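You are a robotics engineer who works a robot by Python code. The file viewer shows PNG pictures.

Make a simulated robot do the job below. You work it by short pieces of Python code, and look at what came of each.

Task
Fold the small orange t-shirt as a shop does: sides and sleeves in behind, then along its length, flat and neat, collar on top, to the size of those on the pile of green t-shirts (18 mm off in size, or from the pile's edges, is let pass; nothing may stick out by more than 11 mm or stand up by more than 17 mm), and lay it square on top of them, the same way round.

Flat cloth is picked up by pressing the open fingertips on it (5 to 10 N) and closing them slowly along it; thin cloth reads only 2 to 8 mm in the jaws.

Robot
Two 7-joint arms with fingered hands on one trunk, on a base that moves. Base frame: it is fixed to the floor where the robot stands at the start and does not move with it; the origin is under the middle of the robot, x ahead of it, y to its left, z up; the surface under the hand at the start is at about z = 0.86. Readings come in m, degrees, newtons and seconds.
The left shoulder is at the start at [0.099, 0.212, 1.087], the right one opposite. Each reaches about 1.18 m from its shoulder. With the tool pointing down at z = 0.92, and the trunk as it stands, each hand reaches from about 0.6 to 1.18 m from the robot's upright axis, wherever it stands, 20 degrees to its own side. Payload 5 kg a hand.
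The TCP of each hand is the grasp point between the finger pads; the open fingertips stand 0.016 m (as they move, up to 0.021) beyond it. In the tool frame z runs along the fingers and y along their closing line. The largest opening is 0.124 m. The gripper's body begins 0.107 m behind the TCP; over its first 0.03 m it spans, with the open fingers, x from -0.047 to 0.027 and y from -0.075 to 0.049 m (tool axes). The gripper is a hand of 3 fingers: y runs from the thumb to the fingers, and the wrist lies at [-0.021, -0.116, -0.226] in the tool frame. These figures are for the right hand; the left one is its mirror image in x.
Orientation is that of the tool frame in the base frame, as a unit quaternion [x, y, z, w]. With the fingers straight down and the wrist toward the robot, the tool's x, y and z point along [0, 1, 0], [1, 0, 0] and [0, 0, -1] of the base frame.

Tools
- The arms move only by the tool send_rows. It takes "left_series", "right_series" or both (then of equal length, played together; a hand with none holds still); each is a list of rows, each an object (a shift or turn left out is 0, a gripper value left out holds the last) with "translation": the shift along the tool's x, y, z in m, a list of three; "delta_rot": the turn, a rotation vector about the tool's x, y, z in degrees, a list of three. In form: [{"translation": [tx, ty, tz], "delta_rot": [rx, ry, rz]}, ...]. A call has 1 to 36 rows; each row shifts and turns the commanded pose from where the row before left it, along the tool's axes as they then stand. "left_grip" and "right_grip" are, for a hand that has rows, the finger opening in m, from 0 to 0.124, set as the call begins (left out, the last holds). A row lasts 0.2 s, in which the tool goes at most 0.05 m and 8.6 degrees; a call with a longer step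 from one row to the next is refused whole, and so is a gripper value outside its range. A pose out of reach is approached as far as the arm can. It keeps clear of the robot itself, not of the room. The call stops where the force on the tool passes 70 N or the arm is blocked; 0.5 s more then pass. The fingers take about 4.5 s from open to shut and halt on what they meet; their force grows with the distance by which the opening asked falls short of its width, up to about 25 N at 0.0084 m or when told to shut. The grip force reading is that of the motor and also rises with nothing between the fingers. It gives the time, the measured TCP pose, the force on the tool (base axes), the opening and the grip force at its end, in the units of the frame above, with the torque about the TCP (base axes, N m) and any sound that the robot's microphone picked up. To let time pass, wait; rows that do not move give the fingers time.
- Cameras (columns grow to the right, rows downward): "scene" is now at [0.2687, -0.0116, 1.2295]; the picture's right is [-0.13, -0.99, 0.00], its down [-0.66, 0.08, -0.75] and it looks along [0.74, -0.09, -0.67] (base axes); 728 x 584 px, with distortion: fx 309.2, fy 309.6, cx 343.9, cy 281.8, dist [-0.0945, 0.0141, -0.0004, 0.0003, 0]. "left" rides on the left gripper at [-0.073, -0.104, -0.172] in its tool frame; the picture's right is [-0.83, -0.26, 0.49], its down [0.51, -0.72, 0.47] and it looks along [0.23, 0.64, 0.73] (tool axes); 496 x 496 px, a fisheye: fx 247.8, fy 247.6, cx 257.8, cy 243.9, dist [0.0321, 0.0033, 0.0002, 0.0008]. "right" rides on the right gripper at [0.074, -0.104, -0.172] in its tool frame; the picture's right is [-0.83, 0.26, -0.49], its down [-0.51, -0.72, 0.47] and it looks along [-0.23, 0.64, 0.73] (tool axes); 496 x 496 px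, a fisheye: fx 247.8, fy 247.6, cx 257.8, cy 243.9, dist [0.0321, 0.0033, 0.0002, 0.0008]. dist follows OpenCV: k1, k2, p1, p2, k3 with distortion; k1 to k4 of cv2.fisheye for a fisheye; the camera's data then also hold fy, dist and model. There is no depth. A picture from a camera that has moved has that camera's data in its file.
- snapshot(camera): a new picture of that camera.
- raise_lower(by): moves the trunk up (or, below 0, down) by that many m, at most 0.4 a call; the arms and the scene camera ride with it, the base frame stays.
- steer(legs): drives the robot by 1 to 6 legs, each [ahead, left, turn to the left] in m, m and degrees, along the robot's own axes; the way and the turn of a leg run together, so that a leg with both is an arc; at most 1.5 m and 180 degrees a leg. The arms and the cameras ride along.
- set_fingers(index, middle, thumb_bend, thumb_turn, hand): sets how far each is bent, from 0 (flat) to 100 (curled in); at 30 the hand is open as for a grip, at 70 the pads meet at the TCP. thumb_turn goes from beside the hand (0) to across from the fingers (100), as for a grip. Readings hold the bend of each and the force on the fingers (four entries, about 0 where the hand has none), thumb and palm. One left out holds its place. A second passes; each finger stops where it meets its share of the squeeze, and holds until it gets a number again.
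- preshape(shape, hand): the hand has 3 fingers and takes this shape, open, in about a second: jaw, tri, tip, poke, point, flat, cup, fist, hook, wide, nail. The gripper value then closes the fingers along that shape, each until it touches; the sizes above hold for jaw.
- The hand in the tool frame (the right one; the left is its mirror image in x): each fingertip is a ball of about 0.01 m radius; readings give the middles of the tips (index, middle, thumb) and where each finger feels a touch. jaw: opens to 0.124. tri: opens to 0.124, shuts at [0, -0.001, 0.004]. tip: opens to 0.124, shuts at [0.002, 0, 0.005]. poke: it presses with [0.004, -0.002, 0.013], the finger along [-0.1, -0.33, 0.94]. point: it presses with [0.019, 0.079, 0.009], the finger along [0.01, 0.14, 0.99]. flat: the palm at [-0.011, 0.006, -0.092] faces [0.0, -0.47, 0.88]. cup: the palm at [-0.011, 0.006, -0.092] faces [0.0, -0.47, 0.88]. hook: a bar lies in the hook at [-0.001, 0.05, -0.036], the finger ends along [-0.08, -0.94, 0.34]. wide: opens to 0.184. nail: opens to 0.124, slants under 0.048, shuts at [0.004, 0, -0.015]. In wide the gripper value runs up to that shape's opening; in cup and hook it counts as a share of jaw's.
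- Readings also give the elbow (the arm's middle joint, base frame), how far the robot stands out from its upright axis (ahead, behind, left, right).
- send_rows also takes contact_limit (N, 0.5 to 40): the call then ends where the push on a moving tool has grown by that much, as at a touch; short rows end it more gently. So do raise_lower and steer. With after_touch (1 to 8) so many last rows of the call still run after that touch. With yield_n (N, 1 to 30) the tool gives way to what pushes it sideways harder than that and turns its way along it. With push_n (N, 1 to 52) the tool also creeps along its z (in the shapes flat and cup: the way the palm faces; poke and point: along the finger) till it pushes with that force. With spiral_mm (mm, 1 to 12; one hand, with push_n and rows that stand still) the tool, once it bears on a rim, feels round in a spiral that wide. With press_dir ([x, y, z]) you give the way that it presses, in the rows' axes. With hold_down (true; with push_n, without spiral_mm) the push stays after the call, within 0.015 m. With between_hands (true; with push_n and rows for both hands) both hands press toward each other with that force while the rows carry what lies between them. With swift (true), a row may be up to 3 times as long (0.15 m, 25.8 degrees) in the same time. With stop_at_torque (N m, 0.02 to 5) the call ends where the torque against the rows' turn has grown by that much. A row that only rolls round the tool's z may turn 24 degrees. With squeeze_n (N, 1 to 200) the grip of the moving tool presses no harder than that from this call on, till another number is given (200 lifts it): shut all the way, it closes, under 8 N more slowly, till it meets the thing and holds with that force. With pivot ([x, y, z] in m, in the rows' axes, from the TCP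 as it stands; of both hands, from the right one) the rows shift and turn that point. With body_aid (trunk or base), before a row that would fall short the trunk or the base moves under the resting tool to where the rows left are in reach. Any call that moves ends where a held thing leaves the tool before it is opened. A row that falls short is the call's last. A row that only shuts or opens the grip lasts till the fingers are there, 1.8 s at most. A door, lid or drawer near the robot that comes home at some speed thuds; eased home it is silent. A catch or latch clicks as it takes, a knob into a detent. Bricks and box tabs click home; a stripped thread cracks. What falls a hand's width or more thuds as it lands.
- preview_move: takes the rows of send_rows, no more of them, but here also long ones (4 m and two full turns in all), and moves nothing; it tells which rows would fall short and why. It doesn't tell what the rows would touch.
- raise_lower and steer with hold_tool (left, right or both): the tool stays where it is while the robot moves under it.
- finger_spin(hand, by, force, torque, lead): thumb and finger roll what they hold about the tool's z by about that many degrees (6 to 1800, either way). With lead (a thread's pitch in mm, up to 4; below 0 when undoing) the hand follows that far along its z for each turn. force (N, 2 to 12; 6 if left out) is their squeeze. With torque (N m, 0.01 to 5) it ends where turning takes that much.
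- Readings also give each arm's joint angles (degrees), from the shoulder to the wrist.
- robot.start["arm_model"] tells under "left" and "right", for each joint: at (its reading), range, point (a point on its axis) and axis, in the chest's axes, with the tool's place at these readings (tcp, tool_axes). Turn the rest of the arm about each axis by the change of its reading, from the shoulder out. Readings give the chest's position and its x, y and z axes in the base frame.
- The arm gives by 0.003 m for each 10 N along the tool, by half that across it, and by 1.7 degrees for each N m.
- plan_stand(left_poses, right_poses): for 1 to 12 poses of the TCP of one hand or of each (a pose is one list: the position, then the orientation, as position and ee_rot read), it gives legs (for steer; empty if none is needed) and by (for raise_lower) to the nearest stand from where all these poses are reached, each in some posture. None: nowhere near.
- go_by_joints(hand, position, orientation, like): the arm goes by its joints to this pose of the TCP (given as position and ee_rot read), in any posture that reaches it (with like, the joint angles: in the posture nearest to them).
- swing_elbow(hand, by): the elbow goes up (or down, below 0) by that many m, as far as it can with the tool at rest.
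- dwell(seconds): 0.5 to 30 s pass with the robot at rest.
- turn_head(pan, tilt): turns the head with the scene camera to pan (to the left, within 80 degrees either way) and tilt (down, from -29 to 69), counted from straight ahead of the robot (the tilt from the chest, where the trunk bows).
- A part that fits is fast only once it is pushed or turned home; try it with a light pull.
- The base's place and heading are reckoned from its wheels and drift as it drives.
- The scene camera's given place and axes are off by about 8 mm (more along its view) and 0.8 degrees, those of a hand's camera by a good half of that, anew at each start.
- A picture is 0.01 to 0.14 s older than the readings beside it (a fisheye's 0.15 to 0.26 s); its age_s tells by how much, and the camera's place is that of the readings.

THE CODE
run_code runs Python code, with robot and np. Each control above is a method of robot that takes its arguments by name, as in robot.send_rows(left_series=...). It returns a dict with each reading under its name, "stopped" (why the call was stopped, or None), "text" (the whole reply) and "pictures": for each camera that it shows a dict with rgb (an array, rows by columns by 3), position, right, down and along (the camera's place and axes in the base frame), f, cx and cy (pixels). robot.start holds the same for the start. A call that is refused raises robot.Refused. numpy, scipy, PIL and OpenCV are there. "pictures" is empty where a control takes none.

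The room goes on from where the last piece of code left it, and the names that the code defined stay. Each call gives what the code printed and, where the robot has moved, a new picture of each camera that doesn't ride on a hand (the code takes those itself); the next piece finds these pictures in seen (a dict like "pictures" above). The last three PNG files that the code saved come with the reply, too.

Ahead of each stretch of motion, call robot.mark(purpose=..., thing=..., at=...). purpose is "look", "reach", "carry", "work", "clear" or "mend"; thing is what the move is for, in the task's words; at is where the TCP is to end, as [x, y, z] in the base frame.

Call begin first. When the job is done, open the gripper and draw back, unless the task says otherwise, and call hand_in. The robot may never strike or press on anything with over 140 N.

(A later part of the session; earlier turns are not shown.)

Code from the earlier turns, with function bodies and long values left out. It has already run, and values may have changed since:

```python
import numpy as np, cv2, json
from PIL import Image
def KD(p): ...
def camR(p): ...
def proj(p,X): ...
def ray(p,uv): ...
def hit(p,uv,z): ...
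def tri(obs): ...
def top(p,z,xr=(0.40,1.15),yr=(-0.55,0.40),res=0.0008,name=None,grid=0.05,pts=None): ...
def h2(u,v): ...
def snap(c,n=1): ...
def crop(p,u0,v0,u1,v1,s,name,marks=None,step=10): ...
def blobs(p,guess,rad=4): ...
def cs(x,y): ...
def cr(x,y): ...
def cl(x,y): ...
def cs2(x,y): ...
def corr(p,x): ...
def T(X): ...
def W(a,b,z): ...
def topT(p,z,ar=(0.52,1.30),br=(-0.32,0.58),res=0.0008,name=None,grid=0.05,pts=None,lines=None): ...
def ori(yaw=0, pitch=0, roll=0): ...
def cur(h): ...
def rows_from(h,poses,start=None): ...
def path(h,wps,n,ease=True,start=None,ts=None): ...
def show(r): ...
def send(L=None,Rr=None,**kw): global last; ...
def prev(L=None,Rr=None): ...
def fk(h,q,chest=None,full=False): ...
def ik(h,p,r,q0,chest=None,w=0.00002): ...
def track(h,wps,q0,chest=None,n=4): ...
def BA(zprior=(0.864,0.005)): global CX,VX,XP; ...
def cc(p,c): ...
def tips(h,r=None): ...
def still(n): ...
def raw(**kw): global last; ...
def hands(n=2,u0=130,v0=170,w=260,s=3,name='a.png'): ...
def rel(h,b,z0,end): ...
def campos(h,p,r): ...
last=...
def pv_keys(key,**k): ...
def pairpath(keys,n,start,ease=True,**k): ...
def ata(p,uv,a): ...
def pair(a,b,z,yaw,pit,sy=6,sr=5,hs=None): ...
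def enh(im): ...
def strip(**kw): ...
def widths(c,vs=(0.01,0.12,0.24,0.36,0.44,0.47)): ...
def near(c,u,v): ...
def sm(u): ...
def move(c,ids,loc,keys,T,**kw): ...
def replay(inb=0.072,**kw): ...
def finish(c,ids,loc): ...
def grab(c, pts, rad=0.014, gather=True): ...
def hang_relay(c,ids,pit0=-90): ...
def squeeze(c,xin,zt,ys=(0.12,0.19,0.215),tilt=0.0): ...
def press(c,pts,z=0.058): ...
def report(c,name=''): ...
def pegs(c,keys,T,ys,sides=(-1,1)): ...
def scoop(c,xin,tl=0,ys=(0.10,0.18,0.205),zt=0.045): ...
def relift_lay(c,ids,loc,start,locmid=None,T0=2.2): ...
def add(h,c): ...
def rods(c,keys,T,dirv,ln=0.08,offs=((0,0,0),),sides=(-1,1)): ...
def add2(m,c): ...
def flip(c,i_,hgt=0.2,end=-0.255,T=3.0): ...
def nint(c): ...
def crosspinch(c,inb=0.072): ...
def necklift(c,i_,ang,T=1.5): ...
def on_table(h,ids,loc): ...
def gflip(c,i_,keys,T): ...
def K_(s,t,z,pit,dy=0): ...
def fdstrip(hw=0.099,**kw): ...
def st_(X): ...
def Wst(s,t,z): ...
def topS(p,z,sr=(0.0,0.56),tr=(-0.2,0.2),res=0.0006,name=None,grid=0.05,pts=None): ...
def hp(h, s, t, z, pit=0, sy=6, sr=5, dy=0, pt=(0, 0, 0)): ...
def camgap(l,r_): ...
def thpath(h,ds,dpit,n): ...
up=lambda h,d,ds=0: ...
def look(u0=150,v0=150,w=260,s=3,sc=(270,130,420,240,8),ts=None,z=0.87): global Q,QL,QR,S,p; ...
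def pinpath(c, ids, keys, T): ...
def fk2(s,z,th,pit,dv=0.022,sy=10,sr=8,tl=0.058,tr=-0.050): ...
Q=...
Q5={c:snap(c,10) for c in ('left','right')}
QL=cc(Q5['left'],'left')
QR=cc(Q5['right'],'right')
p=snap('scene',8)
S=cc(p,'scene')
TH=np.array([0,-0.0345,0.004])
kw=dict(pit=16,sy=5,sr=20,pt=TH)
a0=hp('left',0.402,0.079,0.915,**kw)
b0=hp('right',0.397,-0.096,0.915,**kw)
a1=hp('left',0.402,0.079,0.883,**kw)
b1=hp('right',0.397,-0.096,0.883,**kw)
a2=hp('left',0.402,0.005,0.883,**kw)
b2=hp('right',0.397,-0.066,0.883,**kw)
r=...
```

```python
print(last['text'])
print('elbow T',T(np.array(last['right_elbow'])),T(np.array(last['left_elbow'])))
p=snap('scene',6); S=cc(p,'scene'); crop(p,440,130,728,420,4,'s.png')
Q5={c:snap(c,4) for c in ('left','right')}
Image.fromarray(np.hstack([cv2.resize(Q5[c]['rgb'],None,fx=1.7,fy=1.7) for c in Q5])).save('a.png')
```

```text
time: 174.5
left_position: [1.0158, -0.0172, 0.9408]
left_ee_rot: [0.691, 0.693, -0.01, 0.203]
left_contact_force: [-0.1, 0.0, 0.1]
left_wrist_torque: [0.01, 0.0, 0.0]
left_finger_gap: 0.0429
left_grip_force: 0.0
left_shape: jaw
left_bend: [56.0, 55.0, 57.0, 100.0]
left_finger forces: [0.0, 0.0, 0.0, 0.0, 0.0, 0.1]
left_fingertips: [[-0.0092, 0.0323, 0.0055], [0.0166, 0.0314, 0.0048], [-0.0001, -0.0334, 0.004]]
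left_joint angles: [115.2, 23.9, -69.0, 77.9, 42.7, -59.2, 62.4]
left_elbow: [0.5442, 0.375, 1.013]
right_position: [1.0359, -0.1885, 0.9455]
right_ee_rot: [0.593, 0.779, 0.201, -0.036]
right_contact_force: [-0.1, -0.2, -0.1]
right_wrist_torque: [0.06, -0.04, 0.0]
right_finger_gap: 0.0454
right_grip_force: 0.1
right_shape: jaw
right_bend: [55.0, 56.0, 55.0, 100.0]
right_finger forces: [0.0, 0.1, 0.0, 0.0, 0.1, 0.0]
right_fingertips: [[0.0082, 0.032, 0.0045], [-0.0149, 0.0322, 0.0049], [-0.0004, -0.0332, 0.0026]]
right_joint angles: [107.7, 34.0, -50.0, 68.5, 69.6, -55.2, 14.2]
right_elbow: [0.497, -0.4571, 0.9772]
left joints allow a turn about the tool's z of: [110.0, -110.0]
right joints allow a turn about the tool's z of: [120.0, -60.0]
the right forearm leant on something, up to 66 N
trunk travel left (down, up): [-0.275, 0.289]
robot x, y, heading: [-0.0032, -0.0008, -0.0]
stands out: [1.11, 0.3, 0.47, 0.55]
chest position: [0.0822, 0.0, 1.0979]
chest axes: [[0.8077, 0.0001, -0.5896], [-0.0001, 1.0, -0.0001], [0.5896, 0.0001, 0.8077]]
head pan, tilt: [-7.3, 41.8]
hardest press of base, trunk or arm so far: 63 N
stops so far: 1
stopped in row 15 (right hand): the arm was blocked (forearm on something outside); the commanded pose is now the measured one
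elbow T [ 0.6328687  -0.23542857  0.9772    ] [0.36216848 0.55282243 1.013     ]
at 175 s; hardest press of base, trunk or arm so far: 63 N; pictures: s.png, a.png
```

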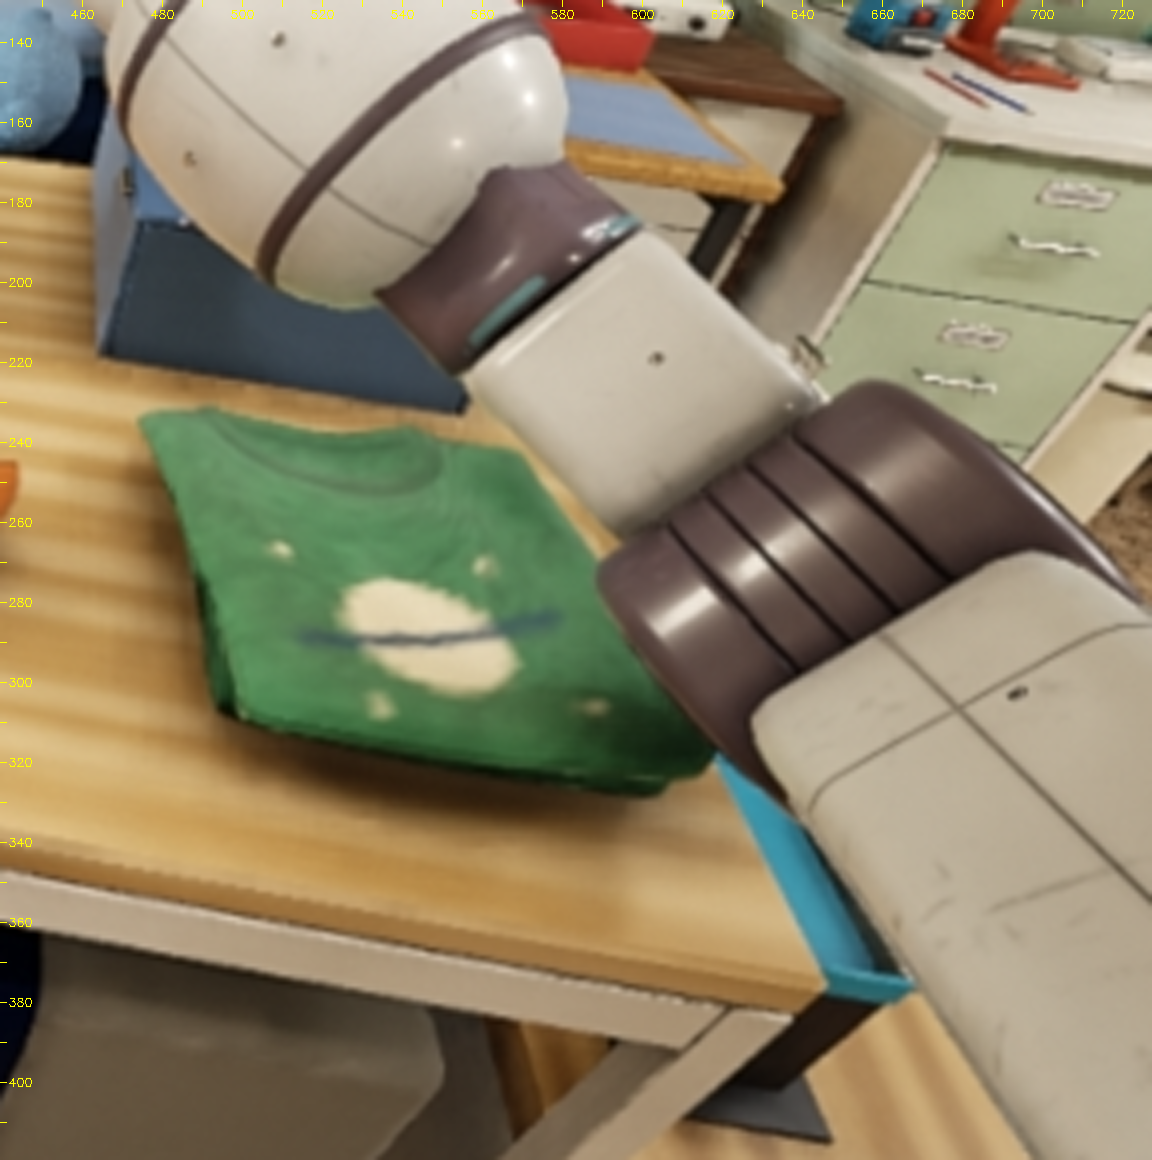

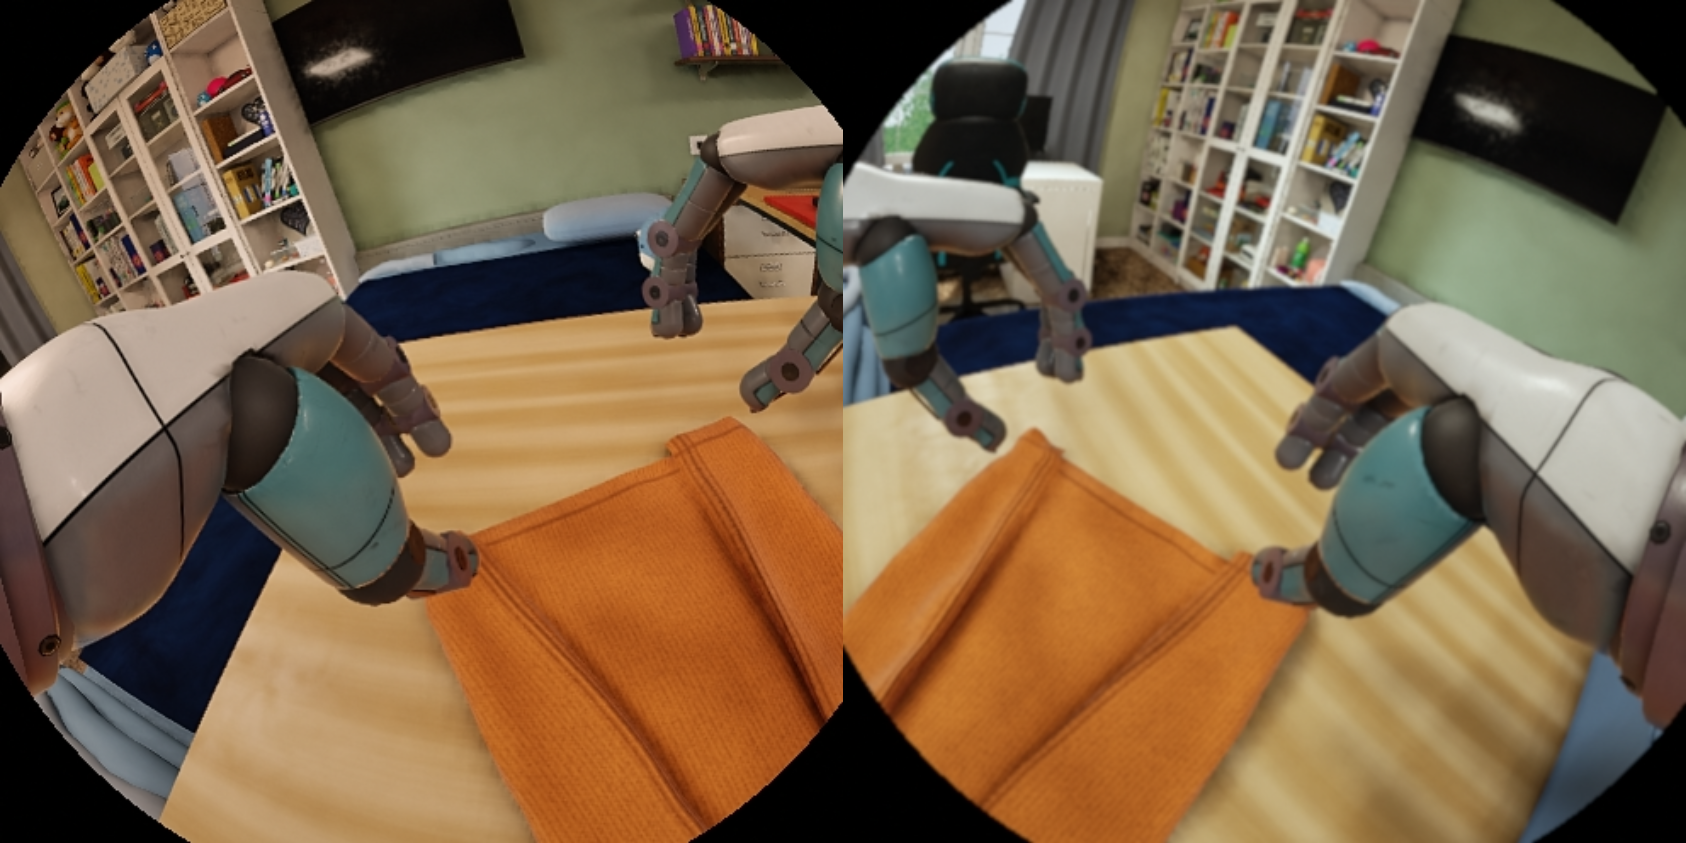

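```python
robot.mark(purpose='mend',thing='lift the elbows clear of the green pile',at=[float(x) for x in cur('right')[0]])
_show=show
def show(r):
    _show(r); print('  elbows',T(np.array(r['left_elbow'])).round(3),T(np.array(r['right_elbow'])).round(3),'j',np.round(r['left_joint angles']).tolist(),np.round(r['right_joint angles']).tolist())
r=robot.swing_elbow(hand='right',by=0.15); last=r; show(r)
r=robot.swing_elbow(hand='left',by=0.08); last=r; show(r)
p=snap('scene',6); S=cc(p,'scene')
topT(S,0.90,(0.55,0.98),(-0.32,0.05),0.0005,'s.png');
```

```text
t 176.6 stopped None
left T [0.9475 0.3679 0.9393] z [ 0.36 -0.17 -0.92] y [0.88 0.4  0.27] F [ 0.3  0.2 -0.3] gap 0.0429 gf 0.1 ff [0.1, 0.1, 0.0, 0.0, 0.1, 0.1]
right T [1.0313 0.2169 0.9449] z [ 0.03  0.4  -0.92] y [0.79 0.55 0.27] F [ 0.1  0.  -0.5] gap 0.0454 gf 0.0 ff [0.1, 0.1, 0.1, 0.0, 0.0, 0.1]
  elbows [0.362 0.553 1.012] [ 0.637 -0.27   1.125] j [115.0, 24.0, -69.0, 78.0, 43.0, -59.0, 62.0] [133.0, 40.0, -98.0, 68.0, 99.0, -33.0, 18.0]
t 177.8 stopped None
left T [0.9471 0.368  0.9388] z [ 0.36 -0.17 -0.92] y [0.88 0.4  0.27] F [-0.1 -0.1 -0.3] gap 0.0429 gf 0.1 ff [0.1, 0.0, 0.0, 0.0, 0.1, 0.1]
right T [1.0303 0.2169 0.9447] z [ 0.03  0.4  -0.92] y [0.79 0.55 0.27] F [ 0.3 -0.1  0.2] gap 0.0454 gf 0.0 ff [0.0, 0.0, 0.0, 0.0, 0.0, 0.0]
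  elbows [0.357 0.567 1.088] [ 0.637 -0.269  1.125] j [126.0, 26.0, -87.0, 78.0, 50.0, -51.0, 72.0] [132.0, 40.0, -98.0, 68.0, 99.0, -33.0, 17.0]
at 178 s; hardest press of base, trunk or arm so far: 63 N; pictures: scene, s.png
```

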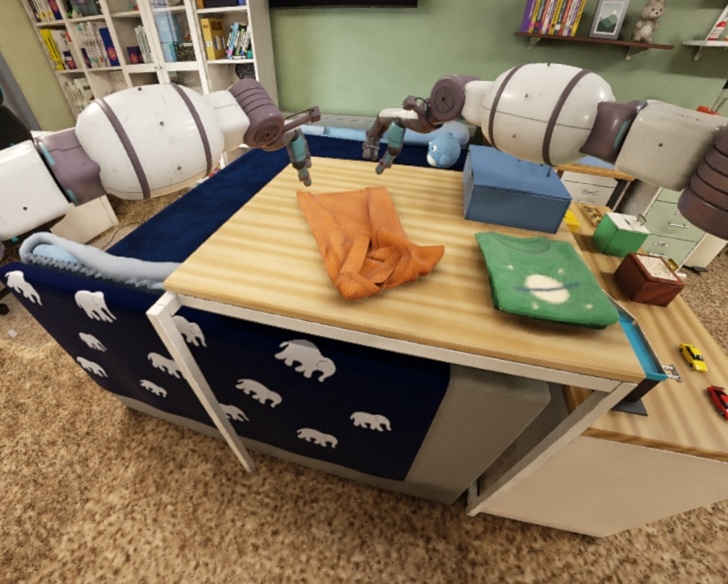

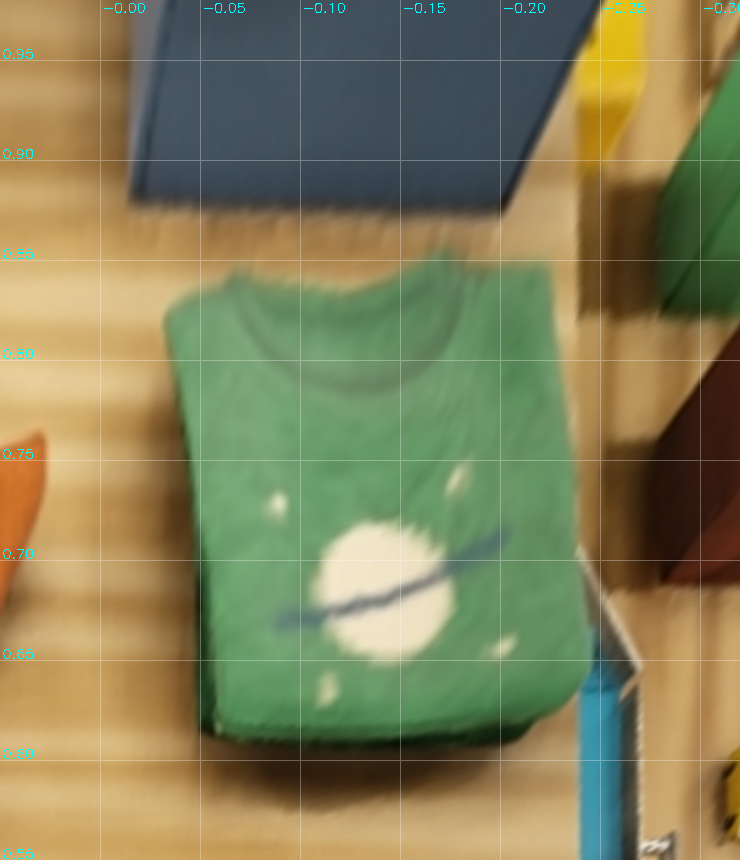

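```python
robot.mark(purpose='mend',thing='orange t-shirt: stroke the side flaps in at the hem',at=[float(x) for x in (a1[0]+b1[0])/2])
r=send(path('left',[a1],7),path('right',[b1],7))
Q0=hands(2,150,180,300,2,'c.png')
if r['stopped'] is None and r['right_elbow'][2]>1.04:
    a2=hp('left',0.402,0.044,0.883,**kw); b2=hp('right',0.397,-0.064,0.883,**kw)
    r=send(path('left',[a2],8),path('right',[b2],8))
    look(150,180,300,2,sc=(270,140,450,310,6))
    for h in Q: print(h,st_(tips(h)).round(4))
```

```text
t 179.7 stopped None
left T [0.9473 0.3689 0.8966] z [ 0.37 -0.18 -0.91] y [0.87 0.4  0.27] F [0.2 0.4 0. ] gap 0.0429 gf 0.0 ff [0.0, 0.0, 0.0, 0.0, 0.0, 0.0]
right T [1.0293 0.2179 0.8936] z [ 0.03  0.41 -0.91] y [0.79 0.55 0.28] F [0.4 0.1 0.1] gap 0.0454 gf 0.0 ff [0.1, 0.1, 0.0, 0.1, 0.0, 0.0]
  elbows [0.355 0.568 1.065] [ 0.638 -0.271  1.102] j [123.0, 26.0, -88.0, 78.0, 46.0, -49.0, 74.0] [129.0, 40.0, -99.0, 69.0, 99.0, -28.0, 17.0]
t 181.8 stopped None
left T [0.9646 0.3389 0.8966] z [ 0.37 -0.18 -0.91] y [0.87 0.4  0.27] F [-0.1  0.6 -0.3] gap 0.0429 gf 0.1 ff [0.1, 0.1, 0.0, 0.0, 0.0, 0.0]
right T [1.0132 0.2456 0.8914] z [ 0.03  0.41 -0.91] y [0.79 0.55 0.28] F [ 0.4  0.2 -0.4] gap 0.0454 gf 0.0 ff [0.0, 0.0, 0.0, 0.0, 0.1, 0.0]
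  elbows [0.375 0.545 1.061] [ 0.64  -0.259  1.107] j [123.0, 23.0, -87.0, 76.0, 45.0, -50.0, 75.0] [130.0, 39.0, -101.0, 71.0, 94.0, -27.0, 24.0]
left [[0.4646 0.0293 0.9031]
 [0.468  0.0538 0.8957]
 [0.4029 0.044  0.8839]]
right [[ 0.4598 -0.0505  0.8987]
 [ 0.464  -0.072   0.8913]
 [ 0.3984 -0.0648  0.8797]]
at 182 s; hardest press of base, trunk or arm so far: 63 N; pictures: scene, c.png, a.png, s.png
```

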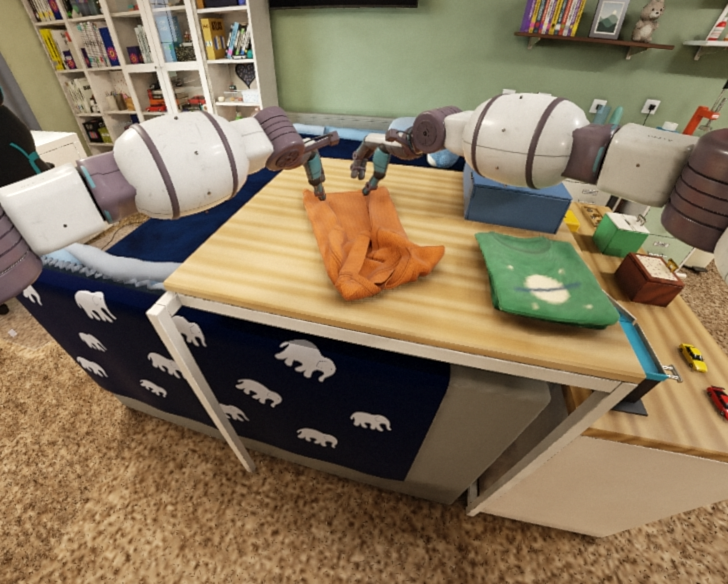

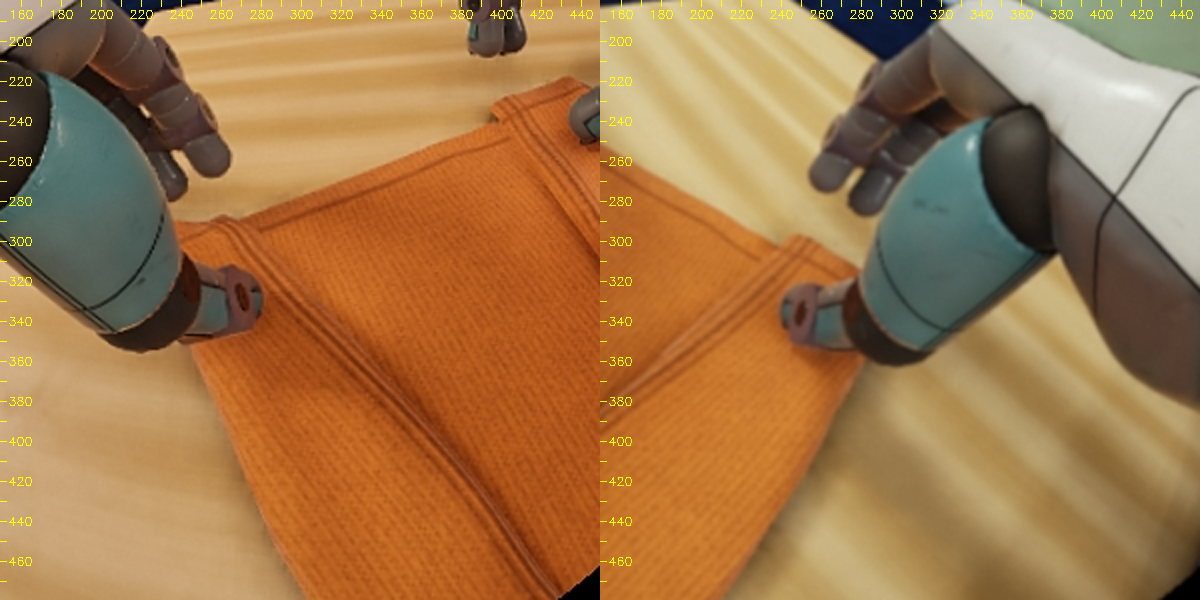

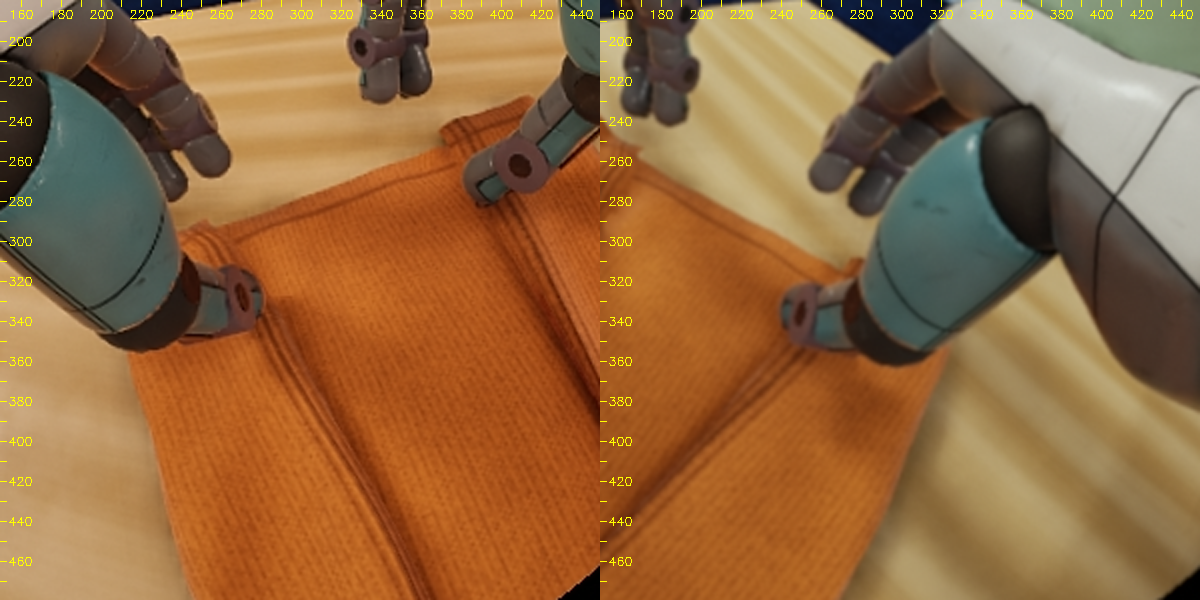

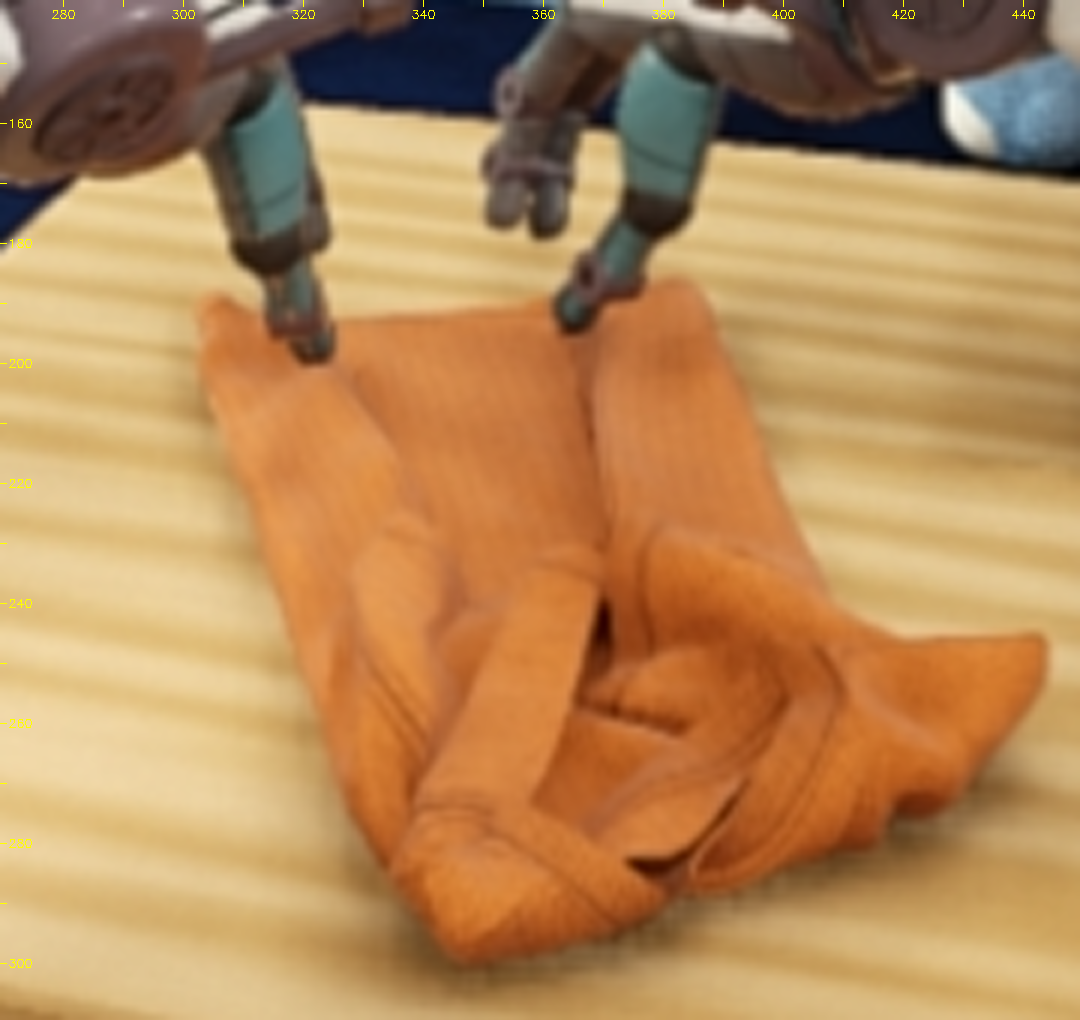

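```python
pts=np.vstack([st_(tips(h)) for h in Q])
row1=np.hstack([enh(topS(cc(Q0[c],c),0.876,(0.28,0.48),(-0.16,0.13),0.0004,grid=0.02)) for c in Q0])
row2=np.hstack([enh(topS(q,0.876,(0.28,0.48),(-0.16,0.13),0.0004,grid=0.02,pts=pts)) for q in (QL,QR)])
Image.fromarray(np.vstack([row1,row2])).save('b.png')
```

```text
at 182 s; hardest press of base, trunk or arm so far: 63 N; pictures: b.png
```

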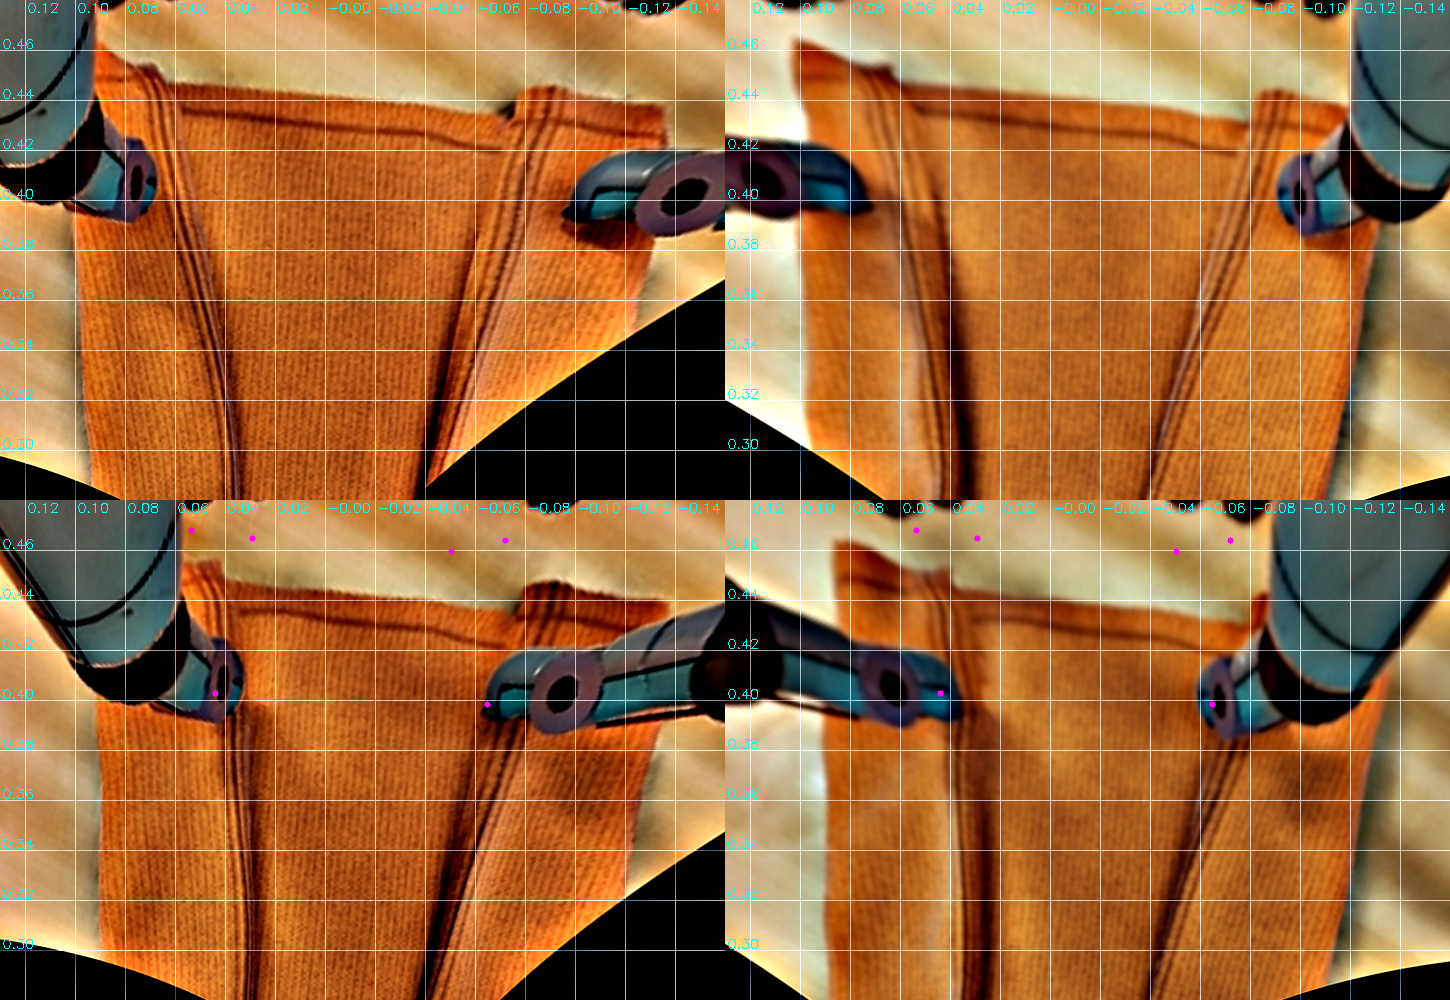

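```python
def stroke(h,s,t0,t1,z,n0=6,n1=10,lift=0.014,s1=None,**k):
    k={**kw,**k}; P0,R0_=cur(h); th=st_(P0+R0_.apply(k['pt']))+[0,0,0.004*(h=='right')]
    mid=hp(h,(th[0]+s)/2,(th[1]+t0)/2,max(z,th[2])+lift,**k); a=hp(h,s,t0,z+lift*0.6,**k); b=hp(h,s,t0,z,**k); c=hp(h,s if s1 is None else s1,t1,z,**k)
    return path(h,[mid,a,b],n0)+path(h,[c],n1,start=b)
L_=stroke('left',0.402,0.063,0.008,0.881); R_=stroke('right',0.397,-0.100,-0.064,0.8795)
print(min(camgap(a,b) for a,b in zip(L_,R_)))
r=send(L_,R_)
look(150,180,300,2,sc=(270,140,450,310,6),ts=((0.28,0.48),(-0.16,0.13),0.0004),z=0.876)
for h in Q: print(h,st_(tips(h)).round(4))
```

```text
0.06684162122554556
t 185.4 stopped None
left T [0.9833 0.3071 0.8947] z [ 0.37 -0.18 -0.91] y [0.87 0.4  0.28] F [0.  0.2 0. ] gap 0.0442 gf 0.1 ff [0.0, 0.0, 0.1, 0.1, 0.1, 0.0]
right T [1.0123 0.2458 0.8882] z [ 0.02  0.41 -0.91] y [0.78 0.56 0.27] F [ 0.4 -0.  -0.3] gap 0.0454 gf 0.0 ff [0.1, 0.1, 0.1, 0.0, 0.0, 0.1]
  elbows [0.396 0.52  1.059] [ 0.641 -0.258  1.107] j [123.0, 19.0, -87.0, 72.0, 44.0, -50.0, 75.0] [130.0, 38.0, -101.0, 70.0, 96.0, -28.0, 22.0]
left [[ 0.4648 -0.0078  0.9015]
 [ 0.4684  0.0166  0.894 ]
 [ 0.4033  0.0074  0.8818]]
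right [[ 0.459  -0.0497  0.8952]
 [ 0.4634 -0.0712  0.8878]
 [ 0.3976 -0.0644  0.8768]]
at 185 s; hardest press of base, trunk or arm so far: 63 N; pictures: scene, a.png, s.png, b.png
```

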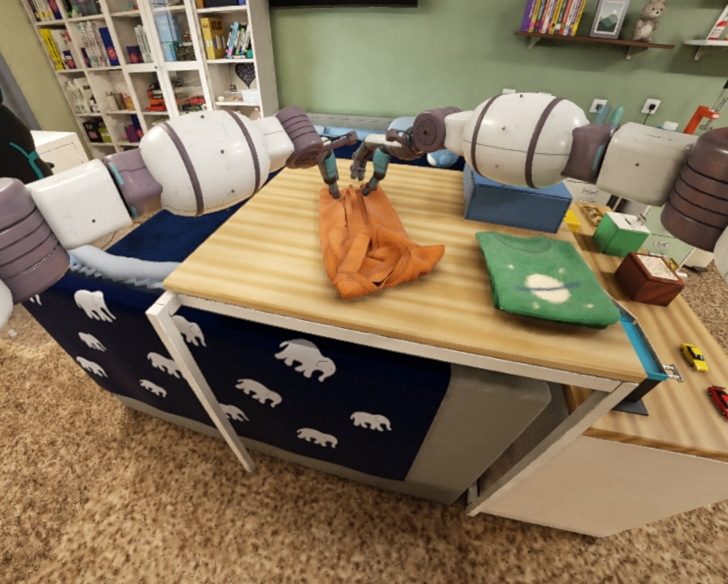

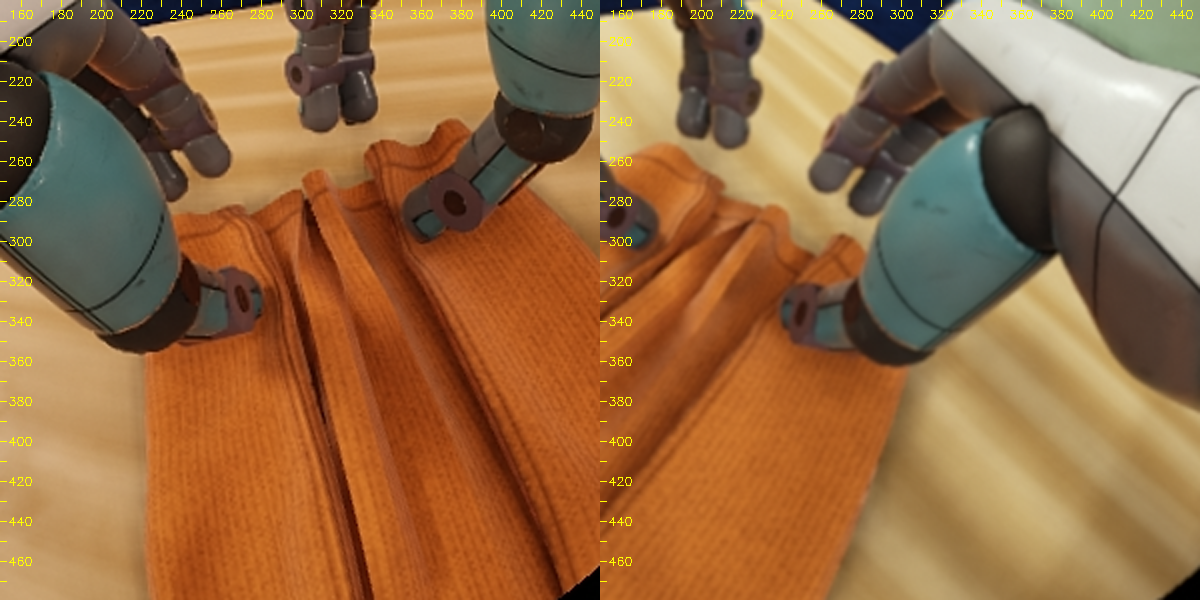

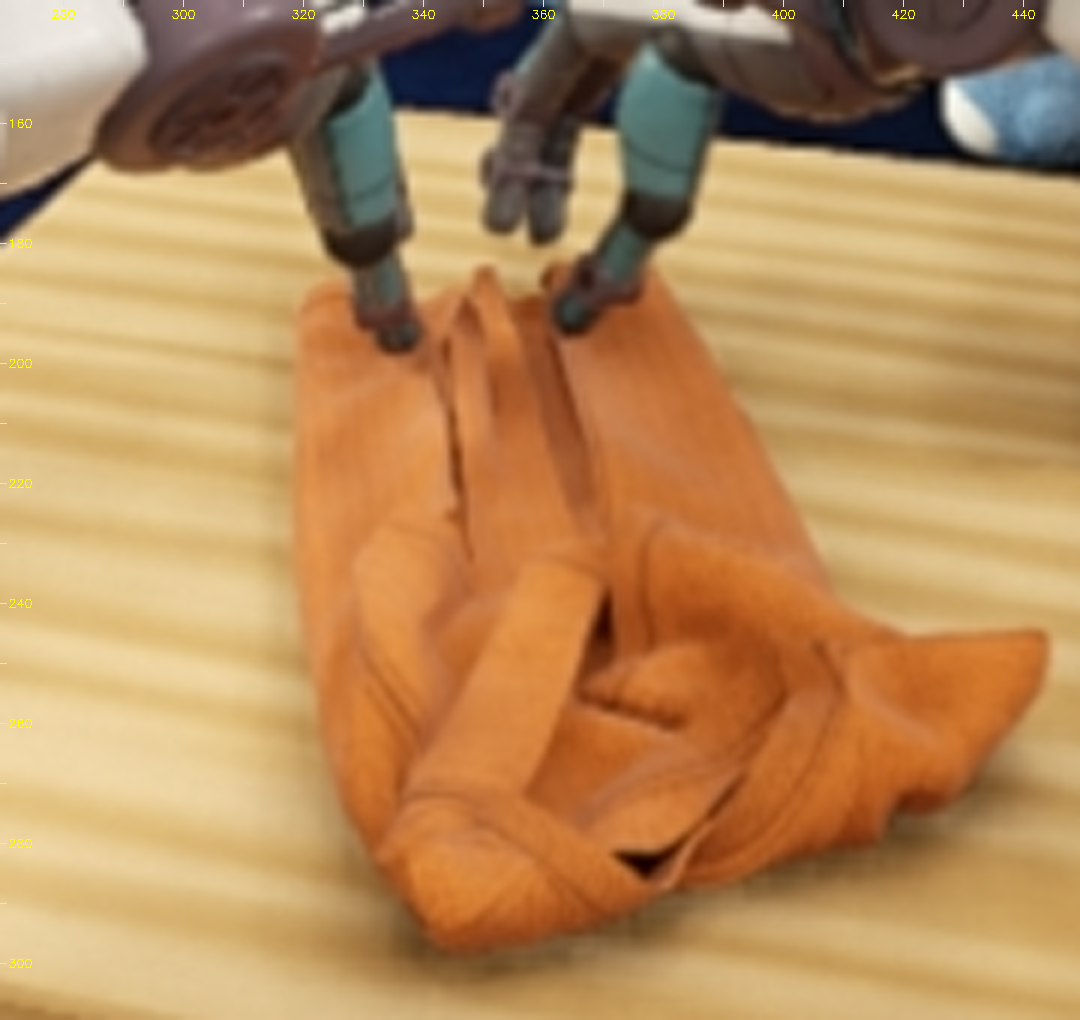

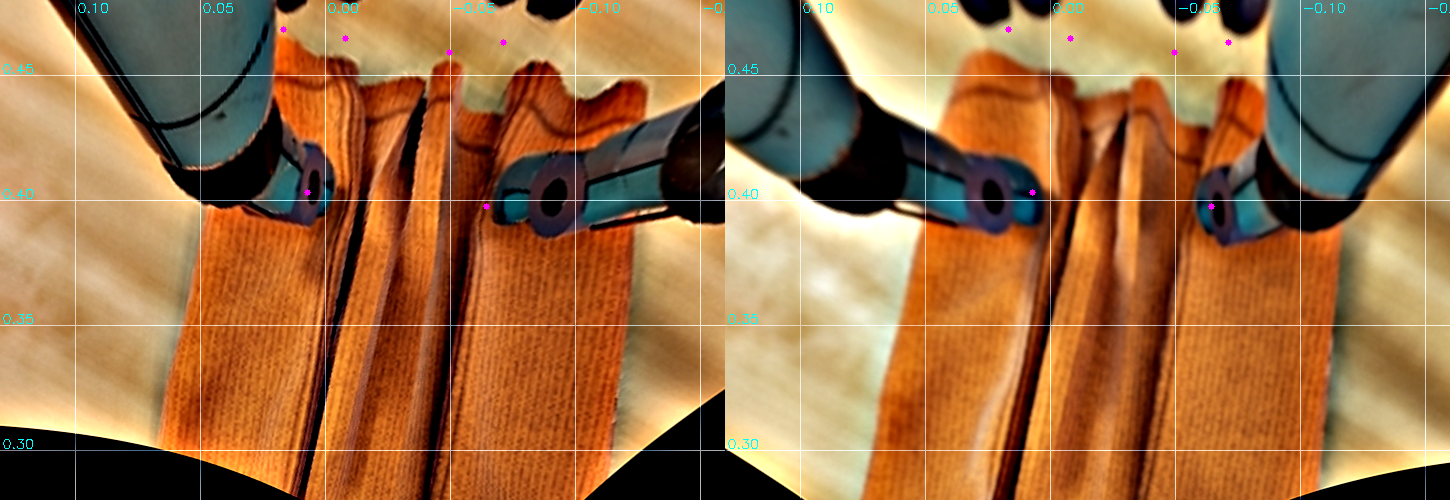

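```python
import linecache
ks=sorted([k for k in linecache.cache if k.startswith('code')],key=lambda k:int(k[4:]))
print(len(ks))
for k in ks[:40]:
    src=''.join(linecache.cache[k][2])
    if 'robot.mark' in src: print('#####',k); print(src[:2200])
Image.fromarray(cv2.resize(robot.start['pictures']['scene']['rgb'],None,fx=1.5,fy=1.5)).save('s.png')
```

```text
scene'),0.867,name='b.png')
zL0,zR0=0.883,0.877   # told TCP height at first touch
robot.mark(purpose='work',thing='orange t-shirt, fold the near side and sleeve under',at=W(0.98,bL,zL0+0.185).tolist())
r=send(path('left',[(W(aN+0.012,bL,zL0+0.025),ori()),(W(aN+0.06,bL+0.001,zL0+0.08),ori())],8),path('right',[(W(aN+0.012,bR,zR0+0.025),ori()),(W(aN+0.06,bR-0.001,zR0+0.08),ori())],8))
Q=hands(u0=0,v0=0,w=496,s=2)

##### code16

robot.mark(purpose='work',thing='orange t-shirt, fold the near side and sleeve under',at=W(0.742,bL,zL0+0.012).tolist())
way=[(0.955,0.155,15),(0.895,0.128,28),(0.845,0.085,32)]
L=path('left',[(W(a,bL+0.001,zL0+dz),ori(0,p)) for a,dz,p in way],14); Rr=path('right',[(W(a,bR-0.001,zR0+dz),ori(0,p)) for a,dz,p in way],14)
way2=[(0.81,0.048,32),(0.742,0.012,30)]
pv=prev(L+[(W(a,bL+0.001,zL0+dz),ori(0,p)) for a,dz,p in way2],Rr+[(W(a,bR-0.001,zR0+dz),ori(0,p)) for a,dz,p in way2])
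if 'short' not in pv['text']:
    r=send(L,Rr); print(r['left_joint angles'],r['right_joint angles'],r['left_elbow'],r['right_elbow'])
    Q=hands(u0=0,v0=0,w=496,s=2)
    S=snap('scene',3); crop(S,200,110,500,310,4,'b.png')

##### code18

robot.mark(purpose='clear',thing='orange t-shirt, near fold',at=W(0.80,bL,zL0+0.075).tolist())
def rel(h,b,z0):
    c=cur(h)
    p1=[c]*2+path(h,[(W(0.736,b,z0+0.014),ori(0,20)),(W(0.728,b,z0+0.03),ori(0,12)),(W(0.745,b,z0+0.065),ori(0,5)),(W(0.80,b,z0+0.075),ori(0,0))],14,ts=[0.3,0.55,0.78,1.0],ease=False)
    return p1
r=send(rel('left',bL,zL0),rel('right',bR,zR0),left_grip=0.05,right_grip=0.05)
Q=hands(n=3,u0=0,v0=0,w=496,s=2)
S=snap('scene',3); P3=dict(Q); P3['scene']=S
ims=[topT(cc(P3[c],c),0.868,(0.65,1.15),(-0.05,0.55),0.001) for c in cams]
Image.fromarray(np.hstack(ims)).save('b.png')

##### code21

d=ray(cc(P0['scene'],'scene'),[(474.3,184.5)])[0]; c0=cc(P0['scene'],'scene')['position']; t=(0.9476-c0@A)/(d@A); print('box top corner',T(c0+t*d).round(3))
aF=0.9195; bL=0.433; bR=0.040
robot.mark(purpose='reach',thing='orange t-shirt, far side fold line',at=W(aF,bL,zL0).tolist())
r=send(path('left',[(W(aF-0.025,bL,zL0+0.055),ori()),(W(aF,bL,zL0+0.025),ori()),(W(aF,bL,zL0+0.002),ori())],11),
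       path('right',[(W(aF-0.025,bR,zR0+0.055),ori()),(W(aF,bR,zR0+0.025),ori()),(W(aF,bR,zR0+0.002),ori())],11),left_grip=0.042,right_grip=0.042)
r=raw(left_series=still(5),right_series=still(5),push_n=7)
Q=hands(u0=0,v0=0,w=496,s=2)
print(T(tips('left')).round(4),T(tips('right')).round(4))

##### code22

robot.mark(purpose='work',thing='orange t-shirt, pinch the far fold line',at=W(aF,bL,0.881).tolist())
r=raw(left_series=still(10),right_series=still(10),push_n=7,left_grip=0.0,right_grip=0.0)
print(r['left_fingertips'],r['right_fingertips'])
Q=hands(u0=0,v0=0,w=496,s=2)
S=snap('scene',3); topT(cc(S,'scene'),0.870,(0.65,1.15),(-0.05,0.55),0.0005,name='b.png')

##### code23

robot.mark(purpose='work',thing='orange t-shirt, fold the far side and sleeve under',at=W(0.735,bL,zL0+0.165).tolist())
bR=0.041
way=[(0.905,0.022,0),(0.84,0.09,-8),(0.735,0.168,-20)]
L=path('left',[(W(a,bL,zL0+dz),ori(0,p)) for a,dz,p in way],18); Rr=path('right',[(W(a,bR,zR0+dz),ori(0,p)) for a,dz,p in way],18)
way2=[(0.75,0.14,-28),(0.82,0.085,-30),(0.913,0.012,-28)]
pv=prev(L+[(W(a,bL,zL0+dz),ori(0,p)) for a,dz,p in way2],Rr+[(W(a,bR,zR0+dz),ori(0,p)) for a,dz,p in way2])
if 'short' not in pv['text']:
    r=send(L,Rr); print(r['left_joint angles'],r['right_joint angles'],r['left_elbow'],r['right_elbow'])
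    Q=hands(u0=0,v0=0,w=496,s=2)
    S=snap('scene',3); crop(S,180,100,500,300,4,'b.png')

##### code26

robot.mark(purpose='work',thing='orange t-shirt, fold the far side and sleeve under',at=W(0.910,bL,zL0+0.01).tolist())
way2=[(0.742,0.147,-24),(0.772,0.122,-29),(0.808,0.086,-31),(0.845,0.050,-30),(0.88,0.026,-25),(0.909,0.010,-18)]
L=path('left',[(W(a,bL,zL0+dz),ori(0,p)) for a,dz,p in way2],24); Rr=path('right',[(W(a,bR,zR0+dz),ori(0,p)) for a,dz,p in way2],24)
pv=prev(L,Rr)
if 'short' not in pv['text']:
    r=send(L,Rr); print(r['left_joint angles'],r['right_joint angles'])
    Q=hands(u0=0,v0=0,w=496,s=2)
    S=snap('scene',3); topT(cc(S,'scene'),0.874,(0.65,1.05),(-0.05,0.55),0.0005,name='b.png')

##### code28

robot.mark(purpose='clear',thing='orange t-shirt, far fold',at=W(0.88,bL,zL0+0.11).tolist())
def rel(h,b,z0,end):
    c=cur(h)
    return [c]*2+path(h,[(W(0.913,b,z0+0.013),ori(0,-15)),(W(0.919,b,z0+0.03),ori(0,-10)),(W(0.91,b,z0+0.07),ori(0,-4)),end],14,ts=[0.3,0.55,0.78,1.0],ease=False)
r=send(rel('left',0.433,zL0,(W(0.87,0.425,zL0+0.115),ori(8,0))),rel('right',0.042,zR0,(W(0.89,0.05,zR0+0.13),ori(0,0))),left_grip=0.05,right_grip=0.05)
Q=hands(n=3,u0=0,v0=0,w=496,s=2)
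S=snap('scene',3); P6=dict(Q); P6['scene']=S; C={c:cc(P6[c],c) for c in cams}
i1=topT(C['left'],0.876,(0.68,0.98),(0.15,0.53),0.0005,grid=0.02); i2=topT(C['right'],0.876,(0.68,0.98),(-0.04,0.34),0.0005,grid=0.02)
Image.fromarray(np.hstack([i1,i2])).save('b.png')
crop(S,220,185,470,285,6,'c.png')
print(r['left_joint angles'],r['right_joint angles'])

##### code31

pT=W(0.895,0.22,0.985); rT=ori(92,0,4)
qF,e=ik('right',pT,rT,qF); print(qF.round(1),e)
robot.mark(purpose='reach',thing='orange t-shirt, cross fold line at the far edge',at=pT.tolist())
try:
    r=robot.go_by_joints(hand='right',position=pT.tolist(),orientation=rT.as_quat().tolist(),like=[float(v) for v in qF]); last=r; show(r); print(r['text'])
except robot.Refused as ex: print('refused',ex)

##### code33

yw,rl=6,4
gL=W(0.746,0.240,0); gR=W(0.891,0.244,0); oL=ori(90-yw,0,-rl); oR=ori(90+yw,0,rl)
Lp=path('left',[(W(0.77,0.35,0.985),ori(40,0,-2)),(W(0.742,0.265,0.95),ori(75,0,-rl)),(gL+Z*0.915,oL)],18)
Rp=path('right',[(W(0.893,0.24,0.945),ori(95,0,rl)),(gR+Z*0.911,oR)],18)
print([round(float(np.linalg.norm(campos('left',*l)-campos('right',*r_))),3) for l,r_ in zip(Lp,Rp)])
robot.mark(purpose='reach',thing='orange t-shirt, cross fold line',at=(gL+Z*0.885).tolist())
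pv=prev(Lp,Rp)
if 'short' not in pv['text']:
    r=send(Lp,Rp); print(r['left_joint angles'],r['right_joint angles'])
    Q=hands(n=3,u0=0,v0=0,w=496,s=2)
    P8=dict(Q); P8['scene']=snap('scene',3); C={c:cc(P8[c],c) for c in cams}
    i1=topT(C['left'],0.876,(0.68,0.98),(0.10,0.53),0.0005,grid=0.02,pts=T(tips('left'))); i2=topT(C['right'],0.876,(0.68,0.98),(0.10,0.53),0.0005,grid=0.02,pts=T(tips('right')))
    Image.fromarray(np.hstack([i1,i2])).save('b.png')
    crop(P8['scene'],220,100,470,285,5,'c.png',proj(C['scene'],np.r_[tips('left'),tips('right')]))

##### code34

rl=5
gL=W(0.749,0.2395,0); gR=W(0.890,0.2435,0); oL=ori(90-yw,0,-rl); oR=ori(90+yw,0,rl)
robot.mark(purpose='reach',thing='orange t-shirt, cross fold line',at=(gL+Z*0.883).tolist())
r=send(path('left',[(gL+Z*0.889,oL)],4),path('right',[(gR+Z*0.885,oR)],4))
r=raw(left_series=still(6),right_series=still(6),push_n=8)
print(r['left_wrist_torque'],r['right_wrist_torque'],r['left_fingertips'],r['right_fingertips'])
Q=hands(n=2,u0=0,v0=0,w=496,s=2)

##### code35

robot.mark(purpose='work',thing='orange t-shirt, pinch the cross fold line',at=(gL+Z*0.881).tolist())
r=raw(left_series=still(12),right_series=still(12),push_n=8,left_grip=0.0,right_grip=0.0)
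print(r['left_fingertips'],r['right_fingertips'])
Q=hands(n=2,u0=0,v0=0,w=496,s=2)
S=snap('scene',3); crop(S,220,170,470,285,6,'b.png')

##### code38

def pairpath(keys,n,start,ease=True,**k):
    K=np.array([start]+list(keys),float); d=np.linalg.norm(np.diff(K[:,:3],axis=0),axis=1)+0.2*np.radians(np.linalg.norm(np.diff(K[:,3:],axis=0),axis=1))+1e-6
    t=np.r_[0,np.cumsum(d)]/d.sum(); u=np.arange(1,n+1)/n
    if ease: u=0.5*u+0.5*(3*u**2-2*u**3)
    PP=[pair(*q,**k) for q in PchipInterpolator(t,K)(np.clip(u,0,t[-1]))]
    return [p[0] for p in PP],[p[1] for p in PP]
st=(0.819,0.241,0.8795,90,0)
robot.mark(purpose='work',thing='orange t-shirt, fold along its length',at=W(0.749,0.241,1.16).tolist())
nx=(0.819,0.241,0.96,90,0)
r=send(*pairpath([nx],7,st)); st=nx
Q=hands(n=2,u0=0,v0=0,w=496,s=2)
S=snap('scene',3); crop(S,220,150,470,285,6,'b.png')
at 185 s; hardest press of base, trunk or arm so far: 63 N; pictures: s.png
```

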